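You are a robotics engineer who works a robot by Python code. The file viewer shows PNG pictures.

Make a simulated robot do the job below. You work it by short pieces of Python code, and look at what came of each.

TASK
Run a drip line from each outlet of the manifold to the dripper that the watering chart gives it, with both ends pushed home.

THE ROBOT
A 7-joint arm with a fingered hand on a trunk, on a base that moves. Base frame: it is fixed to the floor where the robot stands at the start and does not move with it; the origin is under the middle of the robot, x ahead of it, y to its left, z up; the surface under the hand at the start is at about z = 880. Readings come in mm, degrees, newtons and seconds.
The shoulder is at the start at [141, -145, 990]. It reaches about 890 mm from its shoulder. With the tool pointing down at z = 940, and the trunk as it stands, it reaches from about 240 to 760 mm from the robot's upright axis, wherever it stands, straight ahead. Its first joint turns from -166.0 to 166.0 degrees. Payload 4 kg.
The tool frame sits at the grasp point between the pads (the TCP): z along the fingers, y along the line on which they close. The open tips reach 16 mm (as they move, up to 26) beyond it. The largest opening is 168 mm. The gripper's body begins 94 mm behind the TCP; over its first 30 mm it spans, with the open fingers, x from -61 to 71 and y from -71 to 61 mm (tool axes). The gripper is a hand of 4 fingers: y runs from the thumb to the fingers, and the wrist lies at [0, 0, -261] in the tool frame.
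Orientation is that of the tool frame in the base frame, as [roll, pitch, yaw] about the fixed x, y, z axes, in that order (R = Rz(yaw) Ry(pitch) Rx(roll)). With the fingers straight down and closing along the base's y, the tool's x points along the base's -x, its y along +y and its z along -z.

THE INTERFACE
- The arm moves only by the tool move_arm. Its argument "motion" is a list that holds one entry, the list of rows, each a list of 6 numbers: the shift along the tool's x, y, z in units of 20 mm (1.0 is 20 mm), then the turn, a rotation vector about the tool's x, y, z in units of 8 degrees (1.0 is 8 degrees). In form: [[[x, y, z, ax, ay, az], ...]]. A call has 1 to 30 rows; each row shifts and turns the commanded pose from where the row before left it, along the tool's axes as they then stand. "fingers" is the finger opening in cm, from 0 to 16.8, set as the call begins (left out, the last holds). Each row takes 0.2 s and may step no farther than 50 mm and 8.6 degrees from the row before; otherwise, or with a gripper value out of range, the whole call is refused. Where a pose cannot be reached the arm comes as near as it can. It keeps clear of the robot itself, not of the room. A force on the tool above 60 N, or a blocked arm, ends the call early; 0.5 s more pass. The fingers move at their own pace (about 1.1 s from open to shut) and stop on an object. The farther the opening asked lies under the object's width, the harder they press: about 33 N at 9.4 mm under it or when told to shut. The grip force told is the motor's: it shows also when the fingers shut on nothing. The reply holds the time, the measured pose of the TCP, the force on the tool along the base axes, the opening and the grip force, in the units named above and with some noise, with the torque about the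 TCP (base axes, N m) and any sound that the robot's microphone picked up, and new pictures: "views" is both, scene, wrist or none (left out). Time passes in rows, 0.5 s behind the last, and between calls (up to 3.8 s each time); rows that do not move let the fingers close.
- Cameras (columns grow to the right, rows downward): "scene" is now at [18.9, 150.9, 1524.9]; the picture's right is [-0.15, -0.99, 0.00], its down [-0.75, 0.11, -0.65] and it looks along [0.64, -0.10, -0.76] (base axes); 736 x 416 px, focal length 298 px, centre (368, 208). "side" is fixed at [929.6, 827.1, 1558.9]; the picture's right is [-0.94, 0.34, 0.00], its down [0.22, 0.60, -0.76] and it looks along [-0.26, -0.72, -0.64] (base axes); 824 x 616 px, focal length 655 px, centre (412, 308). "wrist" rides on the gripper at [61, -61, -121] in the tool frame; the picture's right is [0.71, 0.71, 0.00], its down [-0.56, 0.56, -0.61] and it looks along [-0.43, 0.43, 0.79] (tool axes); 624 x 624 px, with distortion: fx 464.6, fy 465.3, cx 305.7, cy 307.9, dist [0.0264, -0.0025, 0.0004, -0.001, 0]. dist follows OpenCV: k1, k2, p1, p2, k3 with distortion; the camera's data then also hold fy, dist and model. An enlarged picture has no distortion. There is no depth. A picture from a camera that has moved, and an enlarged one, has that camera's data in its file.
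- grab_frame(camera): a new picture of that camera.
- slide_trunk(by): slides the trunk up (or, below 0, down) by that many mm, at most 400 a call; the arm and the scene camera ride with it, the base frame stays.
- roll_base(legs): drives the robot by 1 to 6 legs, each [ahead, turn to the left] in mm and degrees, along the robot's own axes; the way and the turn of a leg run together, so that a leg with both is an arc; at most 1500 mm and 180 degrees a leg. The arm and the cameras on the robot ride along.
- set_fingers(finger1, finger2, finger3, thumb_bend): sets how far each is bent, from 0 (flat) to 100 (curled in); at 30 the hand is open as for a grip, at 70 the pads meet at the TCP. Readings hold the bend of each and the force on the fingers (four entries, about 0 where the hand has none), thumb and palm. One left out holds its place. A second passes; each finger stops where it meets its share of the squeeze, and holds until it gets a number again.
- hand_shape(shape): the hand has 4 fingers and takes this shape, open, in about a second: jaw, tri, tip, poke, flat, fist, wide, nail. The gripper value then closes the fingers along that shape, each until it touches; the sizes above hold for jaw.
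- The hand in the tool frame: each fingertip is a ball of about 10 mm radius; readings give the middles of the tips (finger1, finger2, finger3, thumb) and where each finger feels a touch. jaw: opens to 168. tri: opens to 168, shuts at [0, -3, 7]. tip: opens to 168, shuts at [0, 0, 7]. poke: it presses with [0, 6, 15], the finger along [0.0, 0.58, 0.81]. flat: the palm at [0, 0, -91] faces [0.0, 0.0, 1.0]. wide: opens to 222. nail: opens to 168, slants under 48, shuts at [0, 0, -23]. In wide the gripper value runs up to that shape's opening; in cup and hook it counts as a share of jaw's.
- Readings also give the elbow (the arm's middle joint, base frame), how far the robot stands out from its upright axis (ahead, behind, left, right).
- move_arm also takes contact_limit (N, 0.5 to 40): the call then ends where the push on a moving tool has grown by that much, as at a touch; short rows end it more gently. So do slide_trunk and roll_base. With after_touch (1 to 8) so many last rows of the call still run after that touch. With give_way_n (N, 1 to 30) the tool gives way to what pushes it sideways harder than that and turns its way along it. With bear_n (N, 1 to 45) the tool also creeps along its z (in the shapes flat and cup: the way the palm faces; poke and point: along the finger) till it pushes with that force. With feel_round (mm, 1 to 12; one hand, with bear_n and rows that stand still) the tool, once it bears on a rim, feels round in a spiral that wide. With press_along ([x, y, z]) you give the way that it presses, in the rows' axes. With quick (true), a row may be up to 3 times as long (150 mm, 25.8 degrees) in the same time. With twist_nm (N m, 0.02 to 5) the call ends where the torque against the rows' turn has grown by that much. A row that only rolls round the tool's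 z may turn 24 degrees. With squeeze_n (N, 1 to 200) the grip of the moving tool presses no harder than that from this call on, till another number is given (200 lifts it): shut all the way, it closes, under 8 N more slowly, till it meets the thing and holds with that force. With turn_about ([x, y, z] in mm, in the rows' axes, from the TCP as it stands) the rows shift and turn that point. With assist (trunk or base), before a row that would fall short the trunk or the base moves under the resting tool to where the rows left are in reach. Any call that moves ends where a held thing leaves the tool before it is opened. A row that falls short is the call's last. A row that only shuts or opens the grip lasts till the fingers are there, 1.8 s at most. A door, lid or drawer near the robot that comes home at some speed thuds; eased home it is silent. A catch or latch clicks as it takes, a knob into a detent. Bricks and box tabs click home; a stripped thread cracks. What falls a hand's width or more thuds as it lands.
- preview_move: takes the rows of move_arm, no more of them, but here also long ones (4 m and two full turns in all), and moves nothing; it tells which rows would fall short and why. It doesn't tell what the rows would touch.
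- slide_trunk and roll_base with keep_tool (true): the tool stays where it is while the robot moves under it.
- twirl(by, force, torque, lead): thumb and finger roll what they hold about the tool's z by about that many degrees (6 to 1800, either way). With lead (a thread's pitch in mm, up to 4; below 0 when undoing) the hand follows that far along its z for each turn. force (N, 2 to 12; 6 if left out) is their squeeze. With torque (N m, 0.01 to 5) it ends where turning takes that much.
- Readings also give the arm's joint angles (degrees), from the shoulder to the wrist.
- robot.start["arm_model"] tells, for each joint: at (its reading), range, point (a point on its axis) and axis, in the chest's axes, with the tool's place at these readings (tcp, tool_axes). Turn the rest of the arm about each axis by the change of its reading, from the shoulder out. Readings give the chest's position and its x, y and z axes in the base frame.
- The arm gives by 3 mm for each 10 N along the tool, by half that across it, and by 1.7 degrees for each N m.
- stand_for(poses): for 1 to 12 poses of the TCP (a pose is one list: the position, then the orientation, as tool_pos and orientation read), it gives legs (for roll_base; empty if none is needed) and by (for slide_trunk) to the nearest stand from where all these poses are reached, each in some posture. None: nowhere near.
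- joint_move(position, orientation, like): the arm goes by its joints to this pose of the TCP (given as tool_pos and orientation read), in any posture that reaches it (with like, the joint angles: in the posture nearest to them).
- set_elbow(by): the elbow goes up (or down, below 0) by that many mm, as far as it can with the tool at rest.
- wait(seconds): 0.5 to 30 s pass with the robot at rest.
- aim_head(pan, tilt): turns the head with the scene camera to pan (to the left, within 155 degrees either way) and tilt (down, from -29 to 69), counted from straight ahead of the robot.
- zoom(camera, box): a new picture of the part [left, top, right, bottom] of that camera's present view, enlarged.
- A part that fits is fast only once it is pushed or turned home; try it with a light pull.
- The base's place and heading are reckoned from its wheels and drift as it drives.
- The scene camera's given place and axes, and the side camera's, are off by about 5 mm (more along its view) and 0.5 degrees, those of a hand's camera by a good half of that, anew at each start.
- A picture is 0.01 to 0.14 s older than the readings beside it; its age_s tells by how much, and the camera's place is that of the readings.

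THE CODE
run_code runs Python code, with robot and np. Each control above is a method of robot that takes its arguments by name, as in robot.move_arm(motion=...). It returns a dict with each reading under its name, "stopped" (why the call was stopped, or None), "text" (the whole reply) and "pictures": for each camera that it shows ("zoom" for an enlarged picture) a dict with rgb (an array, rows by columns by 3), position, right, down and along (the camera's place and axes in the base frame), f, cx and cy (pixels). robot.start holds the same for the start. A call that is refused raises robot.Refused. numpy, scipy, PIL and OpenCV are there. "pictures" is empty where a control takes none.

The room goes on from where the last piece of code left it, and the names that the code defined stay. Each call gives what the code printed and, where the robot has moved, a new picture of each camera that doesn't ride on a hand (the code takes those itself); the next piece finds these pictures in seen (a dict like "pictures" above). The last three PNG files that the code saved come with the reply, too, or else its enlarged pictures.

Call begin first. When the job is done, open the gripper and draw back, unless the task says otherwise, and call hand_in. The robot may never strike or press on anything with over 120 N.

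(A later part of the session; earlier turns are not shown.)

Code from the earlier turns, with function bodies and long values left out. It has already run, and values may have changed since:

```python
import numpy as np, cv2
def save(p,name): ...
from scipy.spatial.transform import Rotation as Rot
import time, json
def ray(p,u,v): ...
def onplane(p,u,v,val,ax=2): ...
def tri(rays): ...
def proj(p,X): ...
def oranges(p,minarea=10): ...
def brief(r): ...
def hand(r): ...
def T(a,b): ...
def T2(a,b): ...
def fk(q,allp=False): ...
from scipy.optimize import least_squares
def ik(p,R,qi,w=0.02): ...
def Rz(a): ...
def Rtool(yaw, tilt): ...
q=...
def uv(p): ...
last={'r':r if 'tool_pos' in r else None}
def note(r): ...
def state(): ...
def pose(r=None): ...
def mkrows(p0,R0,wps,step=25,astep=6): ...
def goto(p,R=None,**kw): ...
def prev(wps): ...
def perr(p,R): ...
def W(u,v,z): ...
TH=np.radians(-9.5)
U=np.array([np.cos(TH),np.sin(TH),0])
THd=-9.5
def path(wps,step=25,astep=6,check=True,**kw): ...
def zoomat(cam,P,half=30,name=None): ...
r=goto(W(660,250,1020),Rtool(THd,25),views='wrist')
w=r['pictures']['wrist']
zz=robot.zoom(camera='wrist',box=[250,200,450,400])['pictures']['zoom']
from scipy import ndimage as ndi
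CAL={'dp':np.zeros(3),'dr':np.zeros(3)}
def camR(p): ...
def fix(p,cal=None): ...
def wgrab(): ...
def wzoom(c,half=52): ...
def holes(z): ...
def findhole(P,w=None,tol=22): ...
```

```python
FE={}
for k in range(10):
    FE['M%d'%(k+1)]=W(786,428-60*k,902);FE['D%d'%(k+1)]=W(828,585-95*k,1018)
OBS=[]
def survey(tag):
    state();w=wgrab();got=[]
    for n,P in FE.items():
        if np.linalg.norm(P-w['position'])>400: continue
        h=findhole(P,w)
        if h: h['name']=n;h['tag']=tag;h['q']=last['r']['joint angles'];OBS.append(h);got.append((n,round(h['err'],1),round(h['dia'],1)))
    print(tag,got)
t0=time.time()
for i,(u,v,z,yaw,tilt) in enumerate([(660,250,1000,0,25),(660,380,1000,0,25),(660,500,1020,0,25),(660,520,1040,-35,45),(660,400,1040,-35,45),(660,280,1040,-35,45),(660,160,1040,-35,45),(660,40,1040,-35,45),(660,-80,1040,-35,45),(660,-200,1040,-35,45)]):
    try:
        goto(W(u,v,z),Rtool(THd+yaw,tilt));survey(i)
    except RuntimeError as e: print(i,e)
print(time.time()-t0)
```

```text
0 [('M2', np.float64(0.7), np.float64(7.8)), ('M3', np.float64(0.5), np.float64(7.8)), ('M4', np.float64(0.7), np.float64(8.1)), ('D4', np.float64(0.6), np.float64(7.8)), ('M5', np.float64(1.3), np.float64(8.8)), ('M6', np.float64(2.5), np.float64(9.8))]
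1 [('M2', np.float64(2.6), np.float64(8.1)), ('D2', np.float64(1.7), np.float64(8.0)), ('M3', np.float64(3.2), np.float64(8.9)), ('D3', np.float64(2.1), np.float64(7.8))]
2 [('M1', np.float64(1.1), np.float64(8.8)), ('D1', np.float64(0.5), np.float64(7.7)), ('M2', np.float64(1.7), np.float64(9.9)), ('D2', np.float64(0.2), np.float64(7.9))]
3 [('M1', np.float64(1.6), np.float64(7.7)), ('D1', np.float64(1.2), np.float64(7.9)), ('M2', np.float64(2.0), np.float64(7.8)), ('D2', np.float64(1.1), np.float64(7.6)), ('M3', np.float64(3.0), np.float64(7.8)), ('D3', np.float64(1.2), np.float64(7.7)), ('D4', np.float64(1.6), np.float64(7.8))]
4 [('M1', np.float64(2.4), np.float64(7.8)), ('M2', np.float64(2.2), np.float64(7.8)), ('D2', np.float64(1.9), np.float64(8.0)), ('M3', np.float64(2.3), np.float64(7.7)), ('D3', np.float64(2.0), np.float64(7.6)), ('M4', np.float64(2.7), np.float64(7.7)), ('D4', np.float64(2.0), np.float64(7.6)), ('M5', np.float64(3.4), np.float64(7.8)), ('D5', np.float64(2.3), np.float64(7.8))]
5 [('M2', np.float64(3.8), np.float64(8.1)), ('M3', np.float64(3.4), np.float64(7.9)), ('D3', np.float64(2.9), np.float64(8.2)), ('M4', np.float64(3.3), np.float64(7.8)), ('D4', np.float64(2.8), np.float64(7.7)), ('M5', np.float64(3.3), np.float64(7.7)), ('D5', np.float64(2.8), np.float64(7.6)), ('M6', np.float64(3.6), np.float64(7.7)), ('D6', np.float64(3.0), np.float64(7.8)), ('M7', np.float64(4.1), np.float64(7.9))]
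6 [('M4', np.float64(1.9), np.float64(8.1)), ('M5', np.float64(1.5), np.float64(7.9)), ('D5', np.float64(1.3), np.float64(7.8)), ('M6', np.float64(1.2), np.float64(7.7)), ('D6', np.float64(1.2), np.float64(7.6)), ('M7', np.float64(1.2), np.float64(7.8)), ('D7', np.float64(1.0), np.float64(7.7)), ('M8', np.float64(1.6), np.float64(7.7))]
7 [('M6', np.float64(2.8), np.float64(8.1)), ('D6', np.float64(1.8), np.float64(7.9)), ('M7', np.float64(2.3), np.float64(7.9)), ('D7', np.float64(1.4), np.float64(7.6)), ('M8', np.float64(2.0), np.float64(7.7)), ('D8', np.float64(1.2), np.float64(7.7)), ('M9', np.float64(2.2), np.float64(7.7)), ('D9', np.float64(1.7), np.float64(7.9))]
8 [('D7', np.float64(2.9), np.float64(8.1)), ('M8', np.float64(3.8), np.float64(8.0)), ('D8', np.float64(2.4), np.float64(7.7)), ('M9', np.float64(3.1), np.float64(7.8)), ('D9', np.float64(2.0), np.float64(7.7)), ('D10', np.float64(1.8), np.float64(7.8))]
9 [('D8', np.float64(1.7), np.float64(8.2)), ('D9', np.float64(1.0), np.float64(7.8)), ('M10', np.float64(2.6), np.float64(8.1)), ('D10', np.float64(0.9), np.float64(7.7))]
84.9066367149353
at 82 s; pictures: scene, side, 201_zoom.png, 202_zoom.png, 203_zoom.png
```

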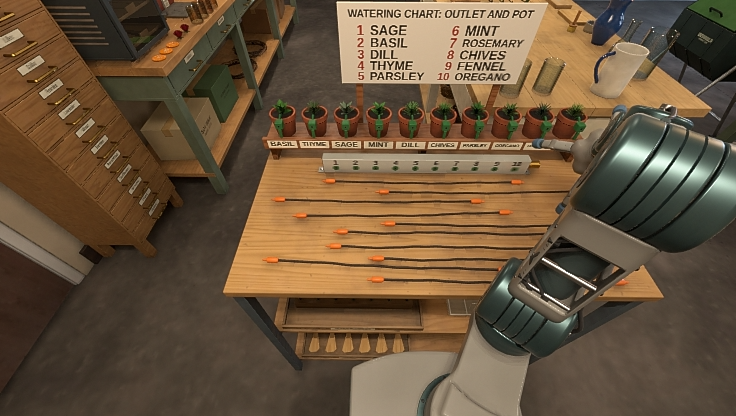

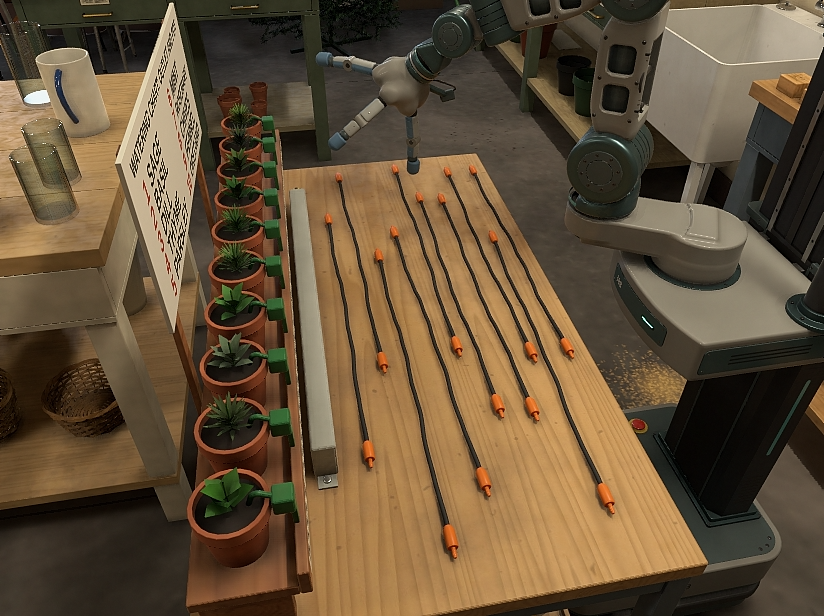

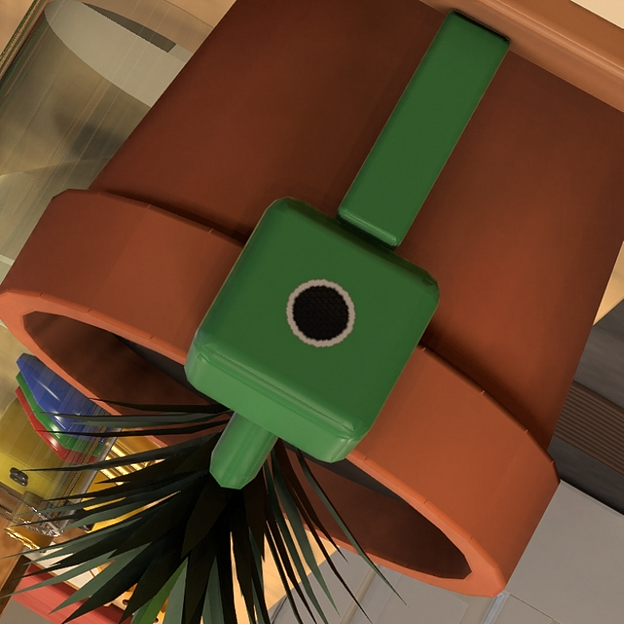

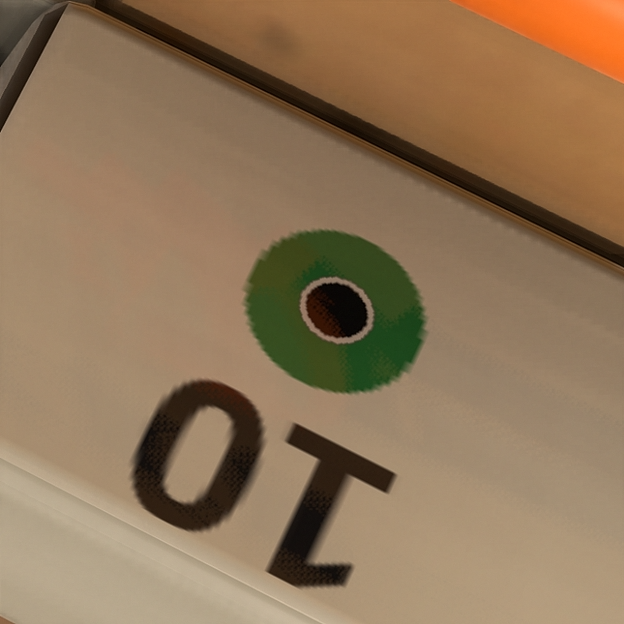

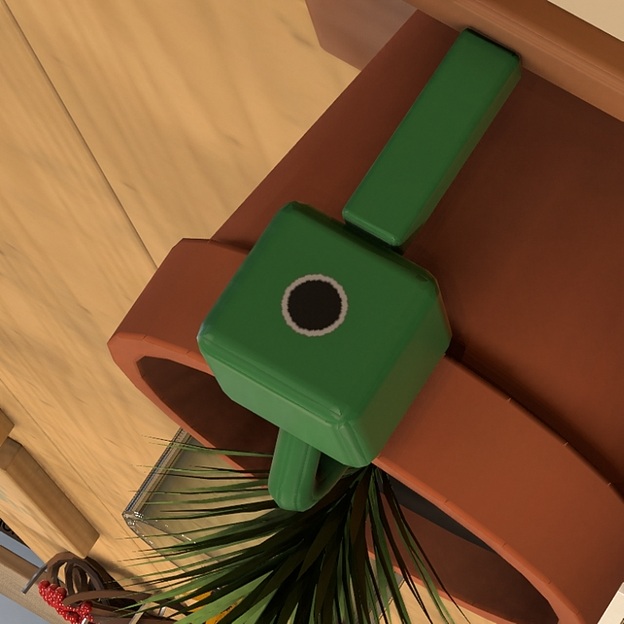

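```python
for i,(u,v,z,yaw,tilt) in enumerate([(660,-200,1010,0,25),(660,-80,1000,0,25),(660,40,1000,0,25),(660,40,1020,-75,35),(660,250,1020,-80,30),(660,250,1030,-45,10),(660,150,1020,20,25)]):
    try:
        goto(W(u,v,z),Rtool(THd+yaw,tilt));survey(i+10)
    except RuntimeError as e: print(i,e)
def bundle(OBS,sig=(0.7,0.1)):
    tags=sorted({o['tag'] for o in OBS});names=list(FE)
    def unpack(x):
        cal={'dp':x[:3],'dr':x[3:6]/1000};th=x[6]/1000+TH
        Uu=np.array([np.cos(th),np.sin(th),0]);Vv=np.array([-np.sin(th),np.cos(th),0])
        F={}
        for k in range(10):
            F['M%d'%(k+1)]=x[7]*Uu+(x[8]-x[9]*k)*Vv+[0,0,x[10]]
            F['D%d'%(k+1)]=x[11]*Uu+(x[12]-x[13]*k)*Vv+[0,0,x[14]]
        return cal,th,F,x[15:].reshape(-1,6)
    def f(x):
        cal,th,F,dv=unpack(x);res=[]
        for o in OBS:
            c=fix(o['cam'],cal);d=dv[tags.index(o['tag'])];c=fix(c,{'dp':d[:3],'dr':np.radians(d[3:])})
            res.extend((proj(c,F[o['name']])-o['px'])/c['f']*np.linalg.norm(F[o['name']]-c['position'])/0.15)
        return np.r_[res,(dv[:,:3]/sig[0]).ravel(),(dv[:,3:]/sig[1]).ravel(),x[:3]/3,x[3:6]/5]
    x0=np.r_[np.zeros(7),786,428,60,902,828,585,95,1018,np.zeros(6*len(tags))]
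    s=least_squares(f,x0);cal,th,F,dv=unpack(s.x)
    cov=np.linalg.inv(s.jac.T@s.jac)
    np.set_printoptions(precision=2)
    print(s.x[:15],np.degrees(th));print(np.sqrt(np.diag(cov))[:15]);print(dv);print('rms',np.sqrt(np.mean(s.fun[:2*len(OBS)]**2))*.15)
    np.set_printoptions(precision=1)
    return cal,th,F
cal,th,F=bundle(OBS)
```

```text
10 [('D8', np.float64(1.4), np.float64(7.9)), ('M9', np.float64(2.9), np.float64(7.8)), ('D9', np.float64(1.5), np.float64(7.7)), ('M10', np.float64(2.8), np.float64(7.7))]
11 [('M6', np.float64(1.2), np.float64(7.9)), ('M7', np.float64(1.1), np.float64(7.8)), ('D7', np.float64(0.4), np.float64(7.9)), ('M8', np.float64(1.1), np.float64(7.8)), ('M9', np.float64(1.4), np.float64(7.8)), ('M10', np.float64(2.0), np.float64(8.5))]
12 [('M4', np.float64(2.7), np.float64(7.9)), ('M5', np.float64(2.5), np.float64(7.8)), ('M6', np.float64(2.3), np.float64(7.8)), ('D6', np.float64(1.1), np.float64(7.9)), ('M7', np.float64(2.1), np.float64(7.9)), ('M8', np.float64(2.1), np.float64(8.3)), ('M9', np.float64(2.5), np.float64(9.2))]
13 [('D8', np.float64(1.2), np.float64(7.7))]
14 [('M4', np.float64(0.5), np.float64(8.9)), ('M5', np.float64(1.1), np.float64(8.1)), ('M6', np.float64(1.7), np.float64(7.9)), ('D6', np.float64(0.4), np.float64(7.7)), ('M7', np.float64(2.5), np.float64(7.9))]
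15 [('M2', np.float64(2.8), np.float64(8.5)), ('M3', np.float64(2.4), np.float64(8.0)), ('M4', np.float64(2.2), np.float64(7.9)), ('M5', np.float64(2.1), np.float64(7.9)), ('D5', np.float64(2.1), np.float64(7.9)), ('M6', np.float64(2.2), np.float64(8.1)), ('M7', np.float64(2.6), np.float64(8.5))]
16 [('M3', np.float64(1.5), np.float64(7.8)), ('M4', np.float64(2.0), np.float64(7.8)), ('D4', np.float64(1.3), np.float64(7.8)), ('M5', np.float64(2.5), np.float64(8.1)), ('D5', np.float64(1.8), np.float64(7.7)), ('M6', np.float64(3.4), np.float64(8.8))]
[  -1.12    0.29    1.67    0.5     2.59   -4.12   -3.22  783.97  431.1    59.99  902.19  827.96  588.64   95.   1017.21] -9.68456111463607
[0.5  1.   0.57 1.09 1.08 0.59 0.83 0.47 0.79 0.06 1.08 0.47 0.85 0.09 1.08]
[[ 0.59 -0.13 -0.13  0.01  0.05 -0.  ]
 [-0.41  0.78 -0.2  -0.08 -0.06  0.  ]
 [ 0.25 -0.24 -0.4   0.01  0.01  0.04]
 [ 0.3  -0.04  0.36 -0.01  0.01 -0.04]
 [-0.32  0.2   0.1  -0.01 -0.03  0.02]
 [-0.89  0.26  0.06 -0.01 -0.07 -0.01]
 [ 0.26 -0.3  -0.66  0.06  0.02  0.03]
 [ 0.   -0.2   0.12  0.02  0.01  0.01]
 [-0.52 -0.52 -0.29  0.06 -0.04  0.01]
 [ 0.44 -0.07  0.44  0.02  0.05 -0.02]
 [-0.15 -0.66 -0.33  0.05 -0.02 -0.03]
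 [ 0.66  0.13  0.51 -0.01  0.06  0.01]
 [-0.12 -0.27  0.24  0.03 -0.06  0.06]
 [ 0.13  0.33 -0.08 -0.04  0.02 -0.  ]
 [ 0.74 -0.09  0.04 -0.02  0.1  -0.03]
 [-0.82  0.01 -0.34 -0.02 -0.03 -0.03]
 [-0.19  0.83  0.68 -0.03  0.   -0.05]]
rms 0.025183155329954285
at 100 s; pictures: scene, side, 276_zoom.png, 277_zoom.png, 278_zoom.png
```

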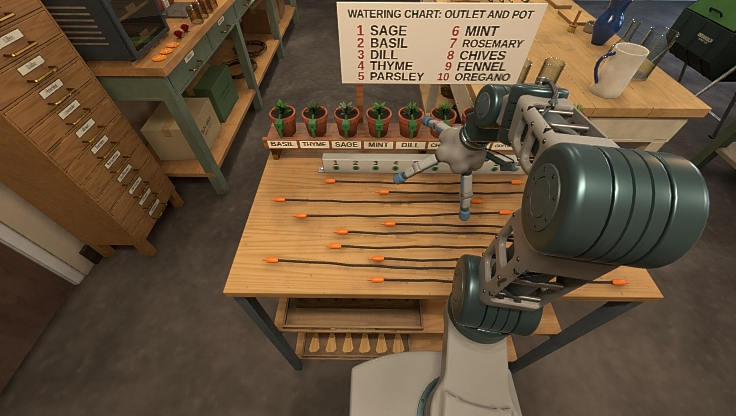

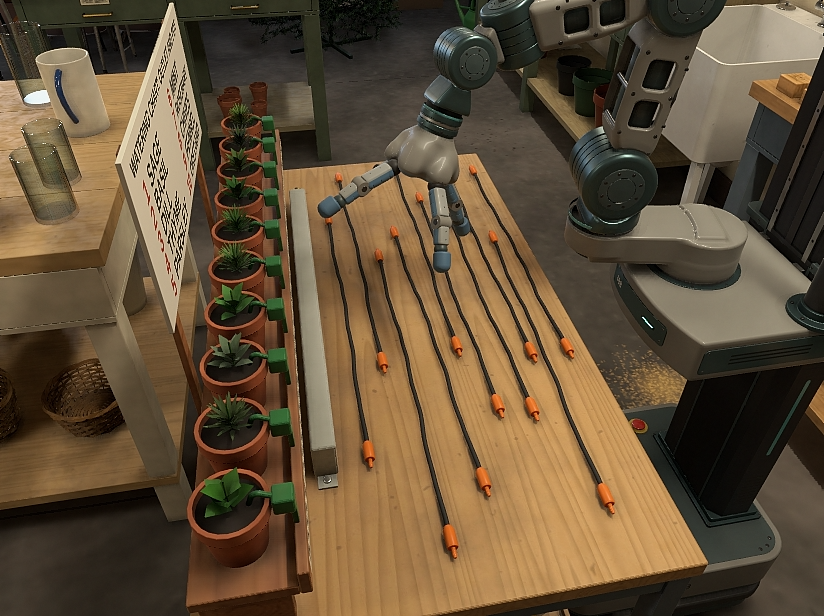

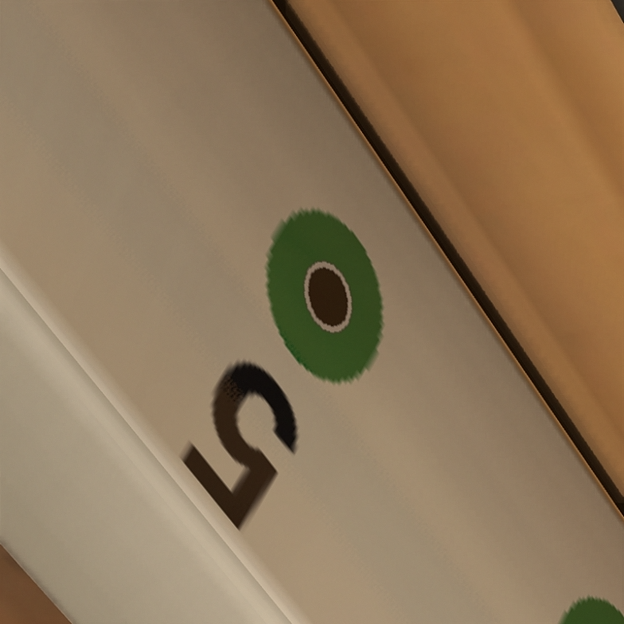

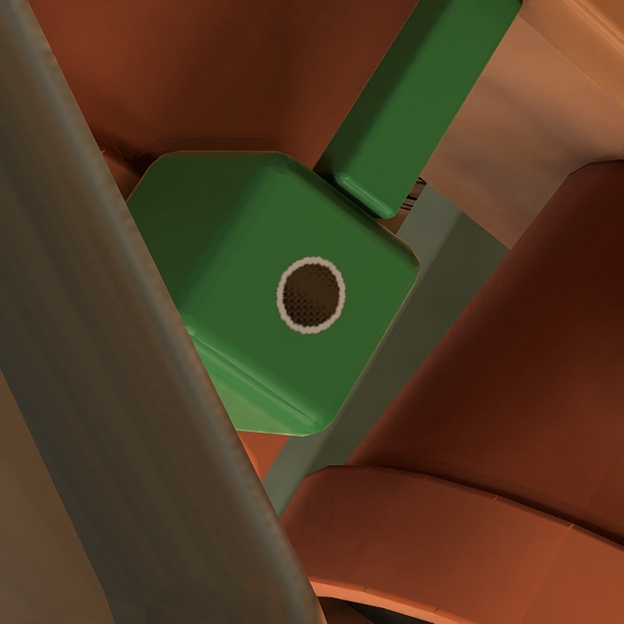

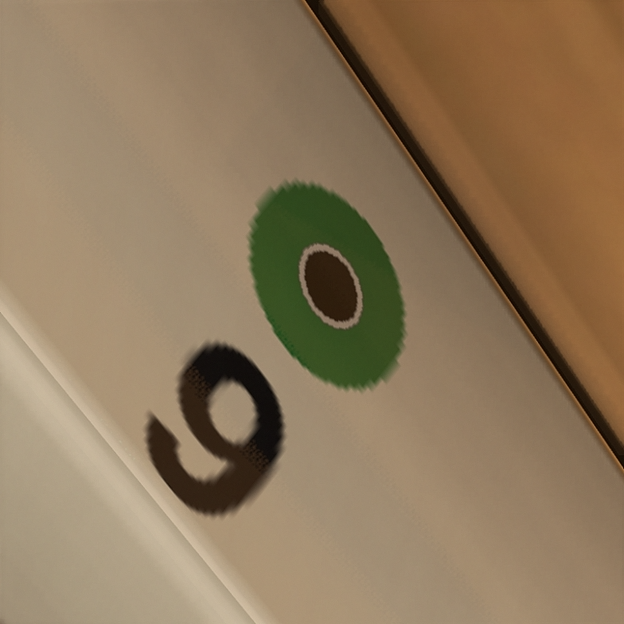

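```python
CAL.update(cal);FE.update(F);TH=th;THd=np.degrees(th);U=np.array([np.cos(TH),np.sin(TH),0]);V=np.array([-np.sin(TH),np.cos(TH),0])
PZ=[]
for i,(u,v,z,yaw,tilt) in enumerate([(660,290,975,-45,10),(660,290,975,45,15),(660,270,975,90,15)]):
    goto(W(u,v,z),Rtool(THd+yaw,tilt));state();print(last['r']['joint angles'])
    w=wgrab();c=proj(fix(w),W(704,293,885));z_=wzoom(c,70);PZ.append(z_);save(z_,'p%d.png'%i)
```

```text
[-20.8, 0.3, 6.0, 110.6, 17.2, 58.0, -39.7]
[0.2, -11.8, -0.7, 119.7, -12.0, 47.5, -113.5]
[10.2, -14.7, 10.9, 106.1, -29.4, 58.5, -149.4]
at 109 s; pictures: scene, side, p0.png, p1.png, p2.png
```

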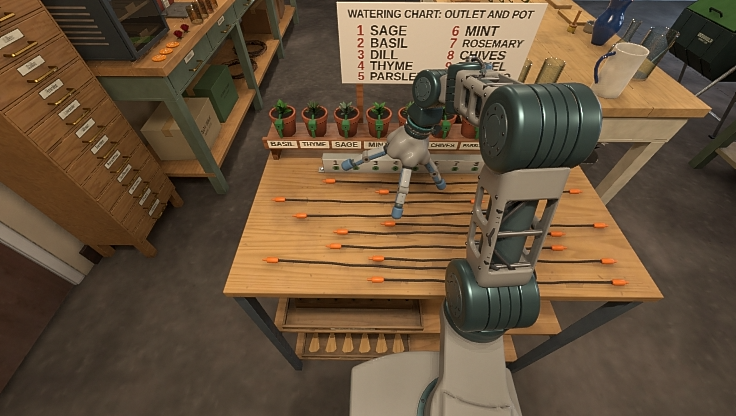

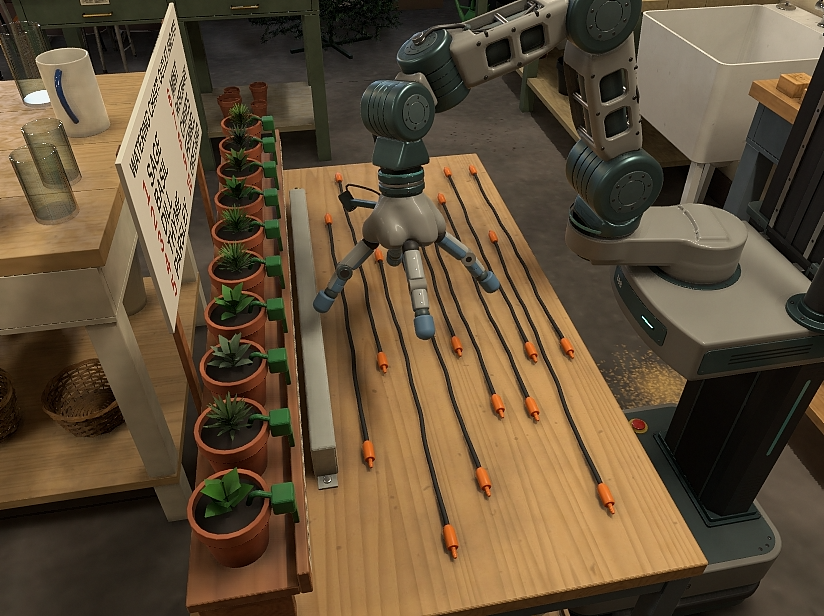

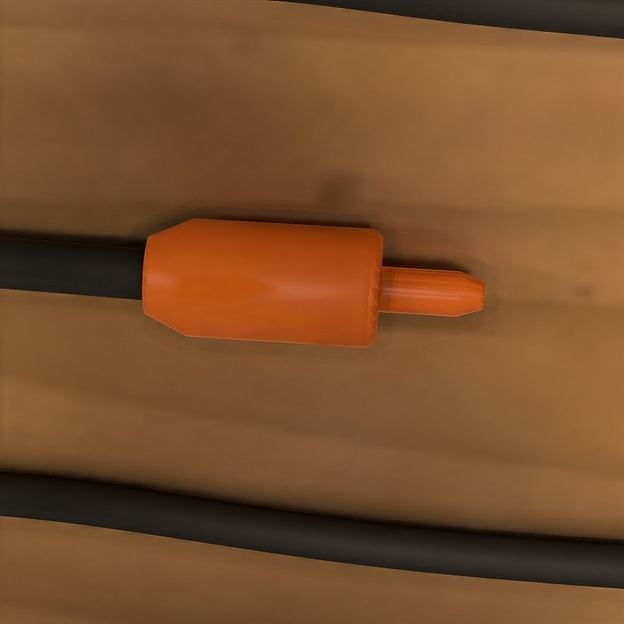

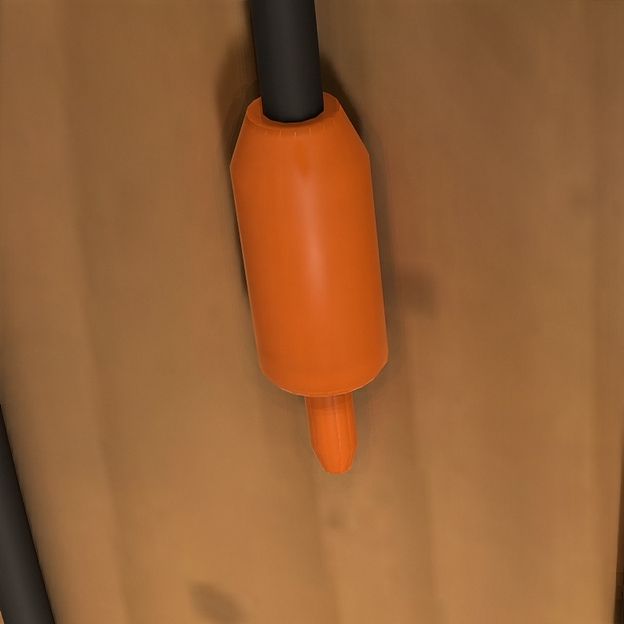

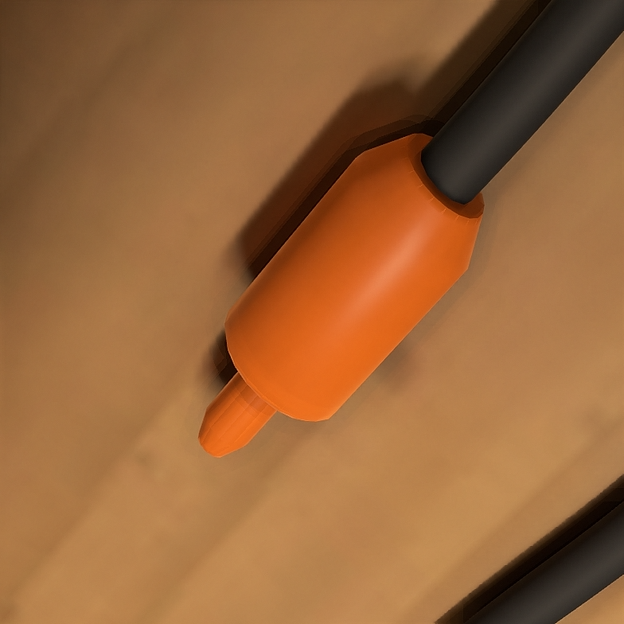

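```python
from scipy.spatial import ConvexHull
def omask(z):
    a=cv2.GaussianBlur(z['rgb'],(0,0),1.0).astype(float)+1
    m=(a[...,1]/a[...,0]<0.575)&(a[...,2]/a[...,0]<0.40)&(a[...,0]>70)&((a[...,1]+a[...,2])/a[...,0]<0.86)
    return ndi.binary_fill_holes(ndi.binary_opening(m,iterations=2))
def ocontour(z,near=None,rad=None,n=250):
    m=omask(z);l,k=ndi.label(m)
    if k==0: return np.zeros((0,2))
    sz=ndi.sum(m,l,range(1,k+1))
    if near is None: keep=[1+int(np.argmax(sz))]
    else:
        keep=[]
        for i in range(1,k+1):
            if sz[i-1]<200: continue
            yy,xx=np.nonzero(l==i)
            if np.hypot(xx.mean()-near[0],yy.mean()-near[1])<rad: keep.append(i)
    m=np.isin(l,keep)
    cs,_=cv2.findContours(m.astype(np.uint8),cv2.RETR_EXTERNAL,cv2.CHAIN_APPROX_NONE)
    if not cs: return np.zeros((0,2))
    P=np.concatenate([c[:,0] for c in cs]).astype(float)
    H,Wd=m.shape
    g=cv2.GaussianBlur(m.astype(float),(0,0),3);gy,gx=np.gradient(g)
    ii=P.astype(int);N=-np.stack([gx[ii[:,1],ii[:,0]],gy[ii[:,1],ii[:,0]]],1);N/=np.linalg.norm(N,axis=1)[:,None]+1e-9
    Q=np.clip((P+7*N).astype(int),0,[Wd-1,H-1]);col=z['rgb'][Q[:,1],Q[:,0]].astype(float)
    ok=(col[:,2]<0.72*col[:,0])&(P[:,0]>2)&(P[:,1]>2)&(P[:,0]<Wd-3)&(P[:,1]<H-3)
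    P=(P+0.5*N)[ok]
    return P[::max(1,len(P)//n)]
SH=dict(R=7.,L=28.,Lt=5.,Rb=4.8,r=2.7,Lb=12.,lt=3.,rt=1.6)
ang=np.linspace(0,2*np.pi,32,endpoint=False)
def plugpts(P,d,sh):
    a=np.cross(d,[0,0,1.]);a/=np.linalg.norm(a);b=np.cross(d,a);C=np.outer(np.cos(ang),a)+np.outer(np.sin(ang),b)
    body=np.concatenate([P+s*d+r*C for s,r in [(0,sh['R']-0.8),(-0.8,sh['R']),(-sh['L']+sh['Lt'],sh['R']),(-sh['L'],sh['Rb'])]])
    barb=np.concatenate([P+s*d+r*C for s,r in [(-2,sh['r']),(sh['Lb']-sh['lt'],sh['r']),(sh['Lb'],sh['rt'])]])
    return body,barb
def sdist(z,P,d,pts,sh=None):
    out=[]
    for part in plugpts(P,d,sh or SH):
        e=ConvexHull(proj(z,part)).equations;out.append((pts@e[:,:2].T+e[:,2]).max(1))
    return np.minimum(*out)/z['f']*((P-z['position'])@z['along'])
def dirv(yaw,pitch): 
    y=np.radians(yaw+THd);p=np.radians(pitch);return np.array([np.cos(y)*np.cos(p),np.sin(y)*np.cos(p),np.sin(p)])
def overlay(z,P,d,pts=None,name='o.png'):
    im=z['rgb'].copy()
    for part in plugpts(P,d,SH):
        q=proj(z,part);h=ConvexHull(q).vertices;cv2.polylines(im,[np.round(q[h]).astype(np.int32)],True,(0,255,255),1)
    if pts is not None:
        for p in pts: cv2.circle(im,(int(p[0]),int(p[1])),1,(0,0,255),-1)
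    if name: save(im,name)
    return im
zs_=[fix(z) for z in PZ];cs_=[ocontour(z) for z in zs_]
keys=list(SH)
def f(x):
    sh=dict(zip(keys,x[5:13]));off=x[13:].reshape(3,3)
    return np.r_[np.concatenate([sdist(z,x[:3]+o,dirv(x[3],x[4]),c,sh) for z,c,o in zip(zs_,cs_,off)])/0.2,off.ravel()/0.3]
x0=np.r_[W(700,306,885),85,0,[SH[k] for k in keys],np.zeros(9)]
s=least_squares(f,x0,loss='soft_l1');s=least_squares(f,s.x,loss='cauchy')
print(uv(s.x[:3]),s.x[3:5],dict(zip(keys,np.round(s.x[5:13],2))),s.x[13:],np.median(abs(s.fun))*.2)
SH=dict(zip(keys,s.x[5:13]))
for i in range(3): overlay(zs_[i],s.x[:3]+s.x[13+3*i:16+3*i],dirv(*s.x[3:5]),cs_[i],'p%d.png'%i)
```

```text
[702.8 301.  885.3] [91.   0.1] {'R': np.float64(6.82), 'L': np.float64(26.91), 'Lt': np.float64(4.86), 'Rb': np.float64(4.57), 'r': np.float64(2.59), 'Lb': np.float64(11.99), 'lt': np.float64(2.95), 'rt': np.float64(1.56)} [-3.   0.1  0.   0.1 -2.1  0.  -0.  -0.  -1.3] 0.04562681179734277
at 109 s; pictures: p0.png, p1.png, p2.png
```

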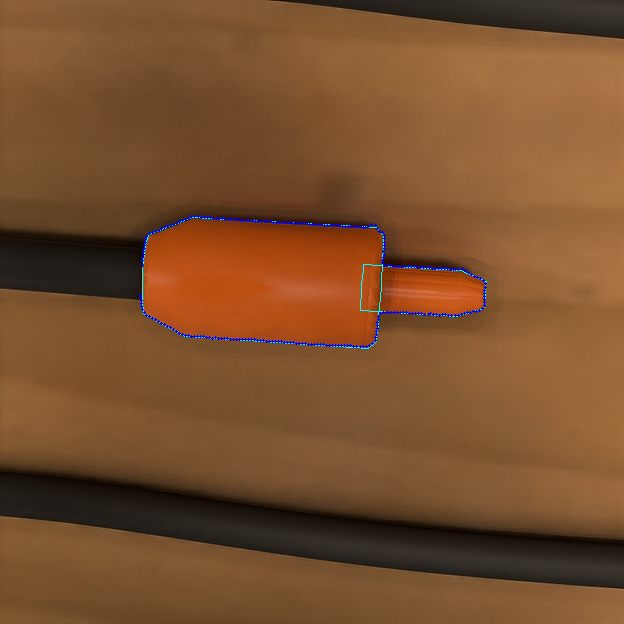

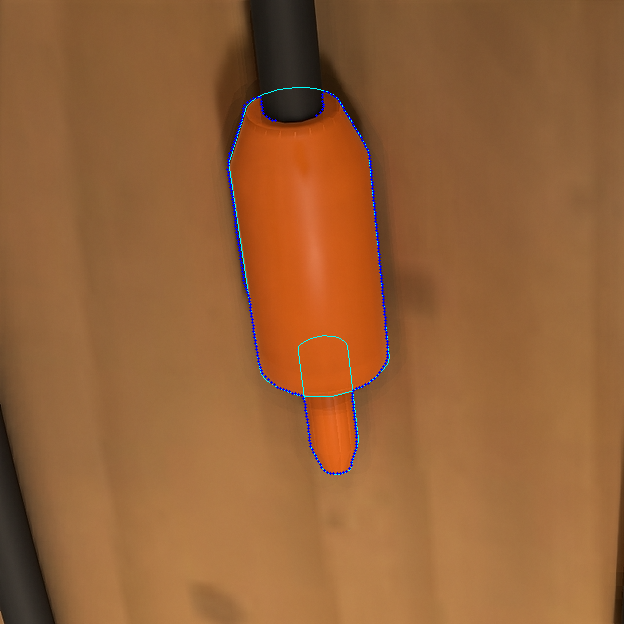

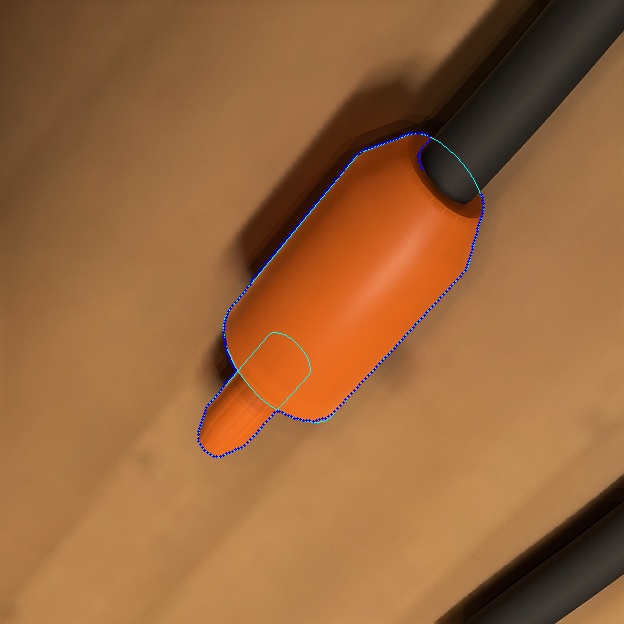

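```python
PO=[]
for i in range(3):
    P=s.x[:3]+s.x[13+3*i:16+3*i];z=zs_[i]
    PO.append(dict(cam={k:v for k,v in PZ[i].items() if k!='rgb'},px=proj(z,P),name='P0',tag=30+i,P=P))
print([uv(o['P']) for o in PO], uv(tri([ray(fix(o['cam']),*o['px']) for o in PO])[0]),tri([ray(fix(o['cam']),*o['px']) for o in PO])[1])
def bundle(OBS,extra={},sig=(0.7,0.1),verbose=True):
    tags=sorted({o['tag'] for o in OBS});en=list(extra);n0=15+3*len(en)
    def unpack(x):
        cal={'dp':x[:3],'dr':x[3:6]/1000};th=x[6]/1000+TH
        Uu=np.array([np.cos(th),np.sin(th),0]);Vv=np.array([-np.sin(th),np.cos(th),0])
        F={}
        for k in range(10):
            F['M%d'%(k+1)]=x[7]*Uu+(x[8]-x[9]*k)*Vv+[0,0,x[10]]
            F['D%d'%(k+1)]=x[11]*Uu+(x[12]-x[13]*k)*Vv+[0,0,x[14]]
        for i,n in enumerate(en):F[n]=x[15+3*i:18+3*i]
        return cal,th,F,x[n0:].reshape(-1,6)
    def f(x):
        cal,th,F,dv=unpack(x);res=[]
        for o in OBS:
            c=fix(o['cam'],cal);d=dv[tags.index(o['tag'])];c=fix(c,{'dp':d[:3],'dr':np.radians(d[3:])})
            res.extend((proj(c,F[o['name']])-o['px'])/c['f']*np.linalg.norm(F[o['name']]-c['position'])/0.06)
        return np.r_[res,(dv[:,:3]/sig[0]).ravel(),(dv[:,3:]/sig[1]).ravel(),x[:3]/3,x[3:6]/5]
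    x0=np.r_[np.zeros(7),786,428,60,902,828,585,95,1018,np.ravel([extra[n] for n in en]),np.zeros(6*len(tags))]
    s=least_squares(f,x0);cal,th,F,dv=unpack(s.x)
    cov=np.linalg.inv(s.jac.T@s.jac)
    np.set_printoptions(precision=2)
    print(s.x[:n0],np.degrees(th));print(np.sqrt(np.diag(cov))[:n0])
    if verbose:print(dv)
    print('rms',np.sqrt(np.mean(s.fun[:2*len(OBS)]**2))*.06)
    np.set_printoptions(precision=1)
    return cal,th,F
cal,th,F=bundle(OBS+PO,{'P0':PO[0]['P']},sig=(0.5,0.05))
```

```text
[array([699.8, 300.6, 885.3]), array([703.2, 299. , 885.3]), array([702.7, 301. , 884. ])] [702.9 300.8 882.7] [1.0390542558820177, 1.1561455727919263, 0.8398645355134994]
[  -0.86    0.6     1.69    0.51    2.78   -4.17    0.13  783.98  431.34   59.99  902.33  827.98  588.85   94.98 1017.34  743.28  178.47  883.06] -9.676890387429124
[0.3  0.69 0.38 0.54 0.62 0.33 0.55 0.31 0.51 0.04 0.75 0.31 0.55 0.06 0.74 0.47 0.44 1.5 ]
[[ 0.6  -0.17 -0.05  0.    0.03 -0.01]
 [-0.56  0.96 -0.18 -0.05 -0.04  0.02]
 [ 0.2  -0.33 -0.37 -0.   -0.    0.03]
 [ 0.32 -0.07  0.3  -0.   -0.01 -0.04]
 [-0.44  0.23  0.02 -0.   -0.02  0.02]
 [-1.09  0.33 -0.01  0.01 -0.05 -0.01]
 [ 0.27 -0.38 -0.76  0.04  0.01  0.03]
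 [-0.03 -0.24  0.06  0.01  0.01  0.01]
 [-0.62 -0.61 -0.36  0.04 -0.03  0.01]
 [ 0.5  -0.04  0.45  0.02  0.04 -0.02]
 [-0.22 -0.81 -0.22  0.02 -0.02 -0.04]
 [ 0.66  0.16  0.65 -0.01  0.05  0.01]
 [-0.18 -0.29  0.36  0.02 -0.07  0.06]
 [ 0.14  0.37 -0.09 -0.02  0.01 -0.  ]
 [ 0.85 -0.36 -0.2  -0.03  0.07 -0.03]
 [-0.95 -0.12 -0.49 -0.01 -0.   -0.03]
 [-0.39  1.05  0.87 -0.    0.   -0.04]
 [ 0.01  0.59  0.1  -0.03  0.    0.  ]
 [ 0.82  0.26  0.18 -0.01  0.03  0.01]
 [ 0.06 -0.52 -0.2   0.02  0.    0.  ]]
rms 0.020683057030926707
at 109 s; pictures: none, as the robot has not moved
```

```python
CAL.update(cal);FE.update({k:v for k,v in F.items() if k!='P0'});TH=th;THd=np.degrees(th);U=np.array([np.cos(TH),np.sin(TH),0]);V=np.array([-np.sin(TH),np.cos(TH),0])
ZT=877.3;ZP=884.2
path([(W(620,250,1060),Rtool(THd+30,15)),(W(600,-100,1120),Rtool(THd,15)),(W(520,-420,1130),Rtool(THd-30,10))]);state();print(last['r']['joint angles'])
s=robot.grab_frame(camera='scene')['pictures']['scene']
so=[]
for n in ['M1','M3','M5','M8','M10','D1','D3','D6','D8','D10']:
    z=zoomat('scene',FE[n],30);cz=proj(z,FE[n])
    a=z['rgb'].astype(float);g=(a[...,1]>1.12*a[...,0])&(a[...,1]>1.25*a[...,2]);f_=ndi.binary_fill_holes(g)&~g;l,k=ndi.label(f_)
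    c=[np.array(ndi.center_of_mass(l==i))[::-1] for i in range(1,k+1) if 60<(l==i).sum()<500]
    c=[x for x in c if np.linalg.norm(x-cz)<45]
    if c: so.append((n,{k:v for k,v in z.items() if k!='rgb'},min(c,key=lambda x:np.linalg.norm(x-cz))));print(n,so[-1][2]-cz)
def f(x):
    return np.r_[np.concatenate([proj(fix(z,{'dp':x[:3],'dr':x[3:]/1000}),FE[n])-c for n,z,c in so]),x[:3]/6,x[3:]/9]
q=least_squares(f,np.zeros(6),loss='soft_l1');SCAL={'dp':q.x[:3],'dr':q.x[3:]/1000};print(q.x,q.fun)
sd=robot.grab_frame(camera='side')['pictures']['side']
A=[onplane(fix(s,SCAL),*c,ZP) for c,a in oranges(s,12)];A=[a for a in A if uv(a)[0]<780]
for a in A: print(uv(a))
```

```text
Traceback (most recent call last):
  File "code23", line 4, in <module>
    path([(W(620,250,1060),Rtool(THd+30,15)),(W(600,-100,1120),Rtool(THd,15)),(W(520,-420,1130),Rtool(THd-30,10))]);state();print(last['r']['joint angles'])
    ~~~~^^^^^^^^^^^^^^^^^^^^^^^^^^^^^^^^^^^^^^^^^^^^^^^^^^^^^^^^^^^^^^^^^^^^^^^^^^^^^^^^^^^^^^^^^^^^^^^^^^^^^^^^^^^
  File "code15", line 7, in path
    if 'would fall short' in t: raise RuntimeError(t)
                                ^^^^^^^^^^^^^^^^^^^^^
RuntimeError: would fall short: row 30 (row 30: the arm can't take that pose from this posture; short by 20.0 mm and 2.0 degrees; another posture of the arm reaches the last pose; with assist the robot looks for a place from which the rows are in reach)
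fingertips at the last pose, as now bent (base frame): [[410.0, -264.0, 1109.0], [567.0, -197.0, 1132.0], [640.0, -350.0, 1166.0], [485.0, -419.0, 1131.0]]
at 109 s; pictures: scene, side
```

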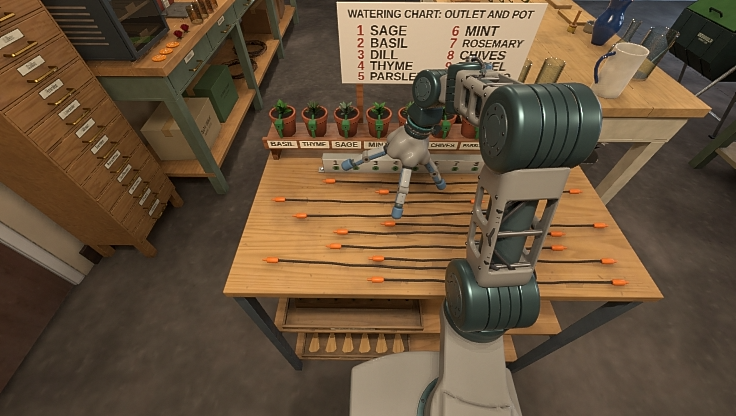

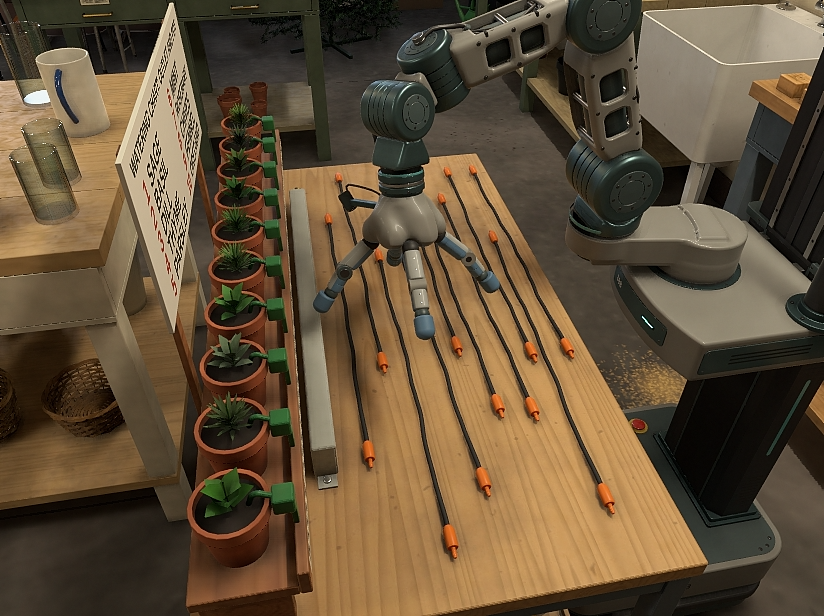

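```python
path([(W(620,250,1060),Rtool(THd+30,15)),(W(600,-100,1100),Rtool(THd,15)),(W(520,-300,1090),Rtool(THd-30,15))]);state();print(last['r']['joint angles'])
s=robot.grab_frame(camera='scene')['pictures']['scene']
so=[]
for n in ['M1','M3','M5','M8','M10','D1','D3','D6','D8','D10']:
    z=zoomat('scene',FE[n],30);cz=proj(z,FE[n])
    a=z['rgb'].astype(float);g=(a[...,1]>1.12*a[...,0])&(a[...,1]>1.25*a[...,2]);f_=ndi.binary_fill_holes(g)&~g;l,k=ndi.label(f_)
    c=[np.array(ndi.center_of_mass(l==i))[::-1] for i in range(1,k+1) if 60<(l==i).sum()<500]
    c=[x for x in c if np.linalg.norm(x-cz)<45]
    if c: so.append((n,{k:v for k,v in z.items() if k!='rgb'},min(c,key=lambda x:np.linalg.norm(x-cz))));print(n,so[-1][2]-cz)
def f(x):
    return np.r_[np.concatenate([proj(fix(z,{'dp':x[:3],'dr':x[3:]/1000}),FE[n])-c for n,z,c in so]),x[:3]/6,x[3:]/9]
q=least_squares(f,np.zeros(6),loss='soft_l1');SCAL={'dp':q.x[:3],'dr':q.x[3:]/1000};print(q.x,q.fun)
sd=robot.grab_frame(camera='side')['pictures']['side']
A=[onplane(fix(s,SCAL),*c,ZP) for c,a in oranges(s,12)];A=[a for a in A if uv(a)[0]<780]
for a in A: print(uv(a))
save(s,'a.png')
```

```text
[49.5, 13.1, 11.4, 82.1, -27.3, 71.8, -95.9]
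M1 [  8.  -14.9]
M3 [  9.  -12.9]
M5 [ 10.5 -10.6]
M8 [13.1 -7.3]
M10 [15.2 -5.8]
D1 [  8.9 -19.2]
D3 [ 10.3 -15.8]
D6 [ 14.7 -10.8]
D8 [18.5 -7.5]
D10 [23.8 -4.2]
[ 1.3 -0.7  2.9 -6.5 -4.7 -8.3] [ 0.1  0.   0.2  0.1 -0.  -0.   0.  -0.1  0.1  0.6 -0.1  0.   0.1 -0.1 -0.2 -0.2  0.  -0.2 -0.2 -0.1  0.2 -0.1  0.5 -0.7 -0.5 -0.9]
[746.1 452.5 884.2]
[ 748.5 -110.7  884.2]
[704.2 291.3 884.2]
[ 713.1 -270.6  884.2]
[672.9 590.1 884.2]
[672.8  24.6 884.2]
[633.8 -44.6 884.2]
[614.1 518.6 884.2]
[590.6 277.4 884.2]
[ 592.  -282.7  884.2]
[562.4 403.1 884.2]
[ 563.2 -158.1  884.2]
[518.1 417.7 884.2]
[ 520.6 -144.6  884.2]
[476.7 567.9 884.2]
[484.3 308.9 884.2]
[457.    5.6 884.2]
[427.3 311.4 884.2]
at 118 s; pictures: scene, side, a.png
```

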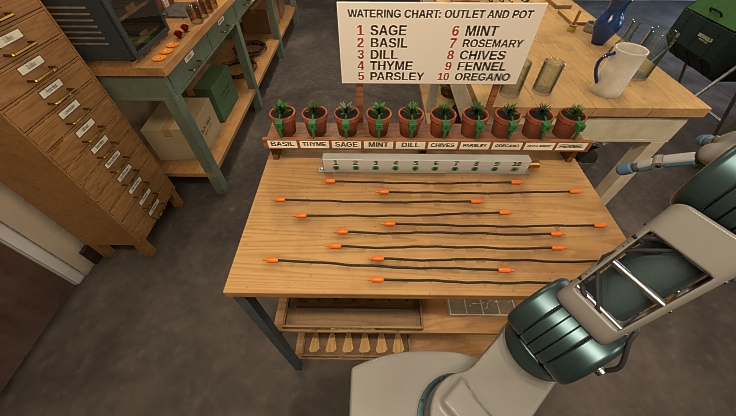

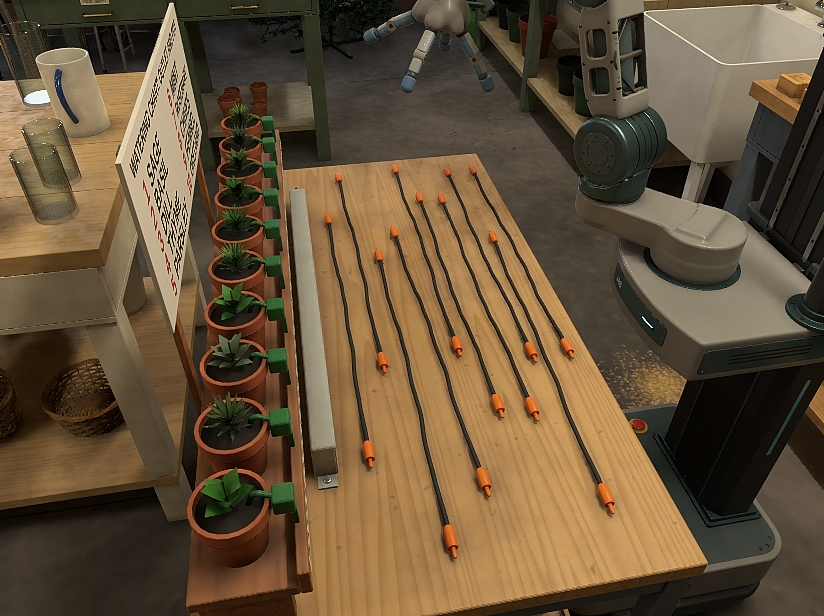

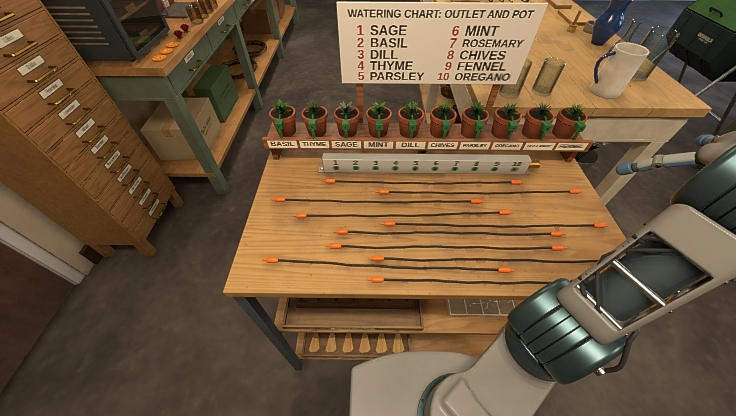

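```python
B=[c for c,a in oranges(sd,10)]
pairs=[]
for a in A:
    c=proj(sd,a);b=min(B,key=lambda b:np.linalg.norm(b-c)); 
    if np.linalg.norm(b-c)<14: pairs.append((a,b))
def f(x): return np.r_[np.concatenate([proj(fix(sd,{'dp':x[:3],'dr':x[3:]/1000}),a)-b for a,b in pairs]),x[:3]/6,x[3:]/9]
q=least_squares(f,np.zeros(6),loss='soft_l1');DCAL={'dp':q.x[:3],'dr':q.x[3:]/1000};print(len(pairs),q.x,np.abs(q.fun[:-6]).mean())
def topview(p,cal,z=None,u0=370,u1=870,v0=-350,v1=680,sc_=1.2):
    z=z or ZT+4
    uu,vv=np.meshgrid(np.arange(u1,u0,-1/sc_),np.arange(v1,v0,-1/sc_),indexing='ij')
    X=uu[...,None]*U+vv[...,None]*V+np.array([0,0,z]);px=proj(fix(p,cal),X.reshape(-1,3)).reshape(*uu.shape,2).astype(np.float32)
    im=cv2.remap(p['rgb'],px[...,0],px[...,1],cv2.INTER_CUBIC)
    for u in range(400,u1,100):
        y=int((u1-u)*sc_);cv2.line(im,(0,y),(12,y),(255,255,255),1);cv2.putText(im,str(u),(14,y+4),0,0.4,(255,255,255),1)
        for v in range(-300,v1,100): cv2.drawMarker(im,(int((v1-v)*sc_),y),(255,255,255),cv2.MARKER_CROSS,5,1)
    for v in range(-300,v1,100):
        x=int((v1-v)*sc_);cv2.putText(im,str(v),(x-12,im.shape[0]-4),0,0.4,(255,255,255),1)
    return im
def tuck():
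    note(robot.set_fingers(finger2=45,thumb_bend=45,finger1=5))
    for i in range(4):
        r=note(robot.set_fingers(finger3=100))
        if r['bend'][2]>=98: break
    for i in range(5):
        r=note(robot.set_fingers(finger1=90))
        if r['bend'][0]>=86: break
    hand(r)
TILT=23
tuck()
note(robot.set_fingers(finger2=62,thumb_bend=62));hand(state())
P=W(713,-270,ZP)
r=path([(W(640,-280,1020),Rtool(THd-70,TILT)),(P+W(0,10,55),Rtool(THd-90,TILT))]);state();brief(r);print(r['joint angles'])
w=wgrab();save(w,'a.png');z=wzoom(proj(fix(w),P),70);save(z,'b.png')
zoomat('side',pose()[0]+[0,0,30],60,'c.png');
```

```text
16 [-6.4  8.8 -8.2  6.8 -1.9  1.9] 0.47344341965581194
fingers [87.0, 45.0, 100.0, 45.0] [[-15.7, -0.2, -23.7], [-0.2, 61.2, 6.8], [22.5, -0.3, -53.0], [0.5, -62.5, 6.9]] [0.0, 0.1, 0.0, 0.1, 0.1, 0.1]
fingers [87.0, 62.0, 100.0, 62.0] [[-15.9, 0.4, -25.5], [-0.8, 25.6, 6.6], [22.3, 0.1, -55.5], [0.3, -27.3, 7.0]] [0.0, 0.1, 0.0, 0.0, 0.1, 0.0]
t 132.1 pos [658.9, -374.5, 941.5] ori [-179.7, 23.0, 80.2] F [-0.4, -0.4, -0.3] M [0.03, 0.01, 0.02] w 29.6 g 0.0 stop None
[21.5, 6.0, 45.6, 61.7, 38.3, 55.9, -62.4]
at 133 s; pictures: scene, side, a.png, b.png, c.png
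```

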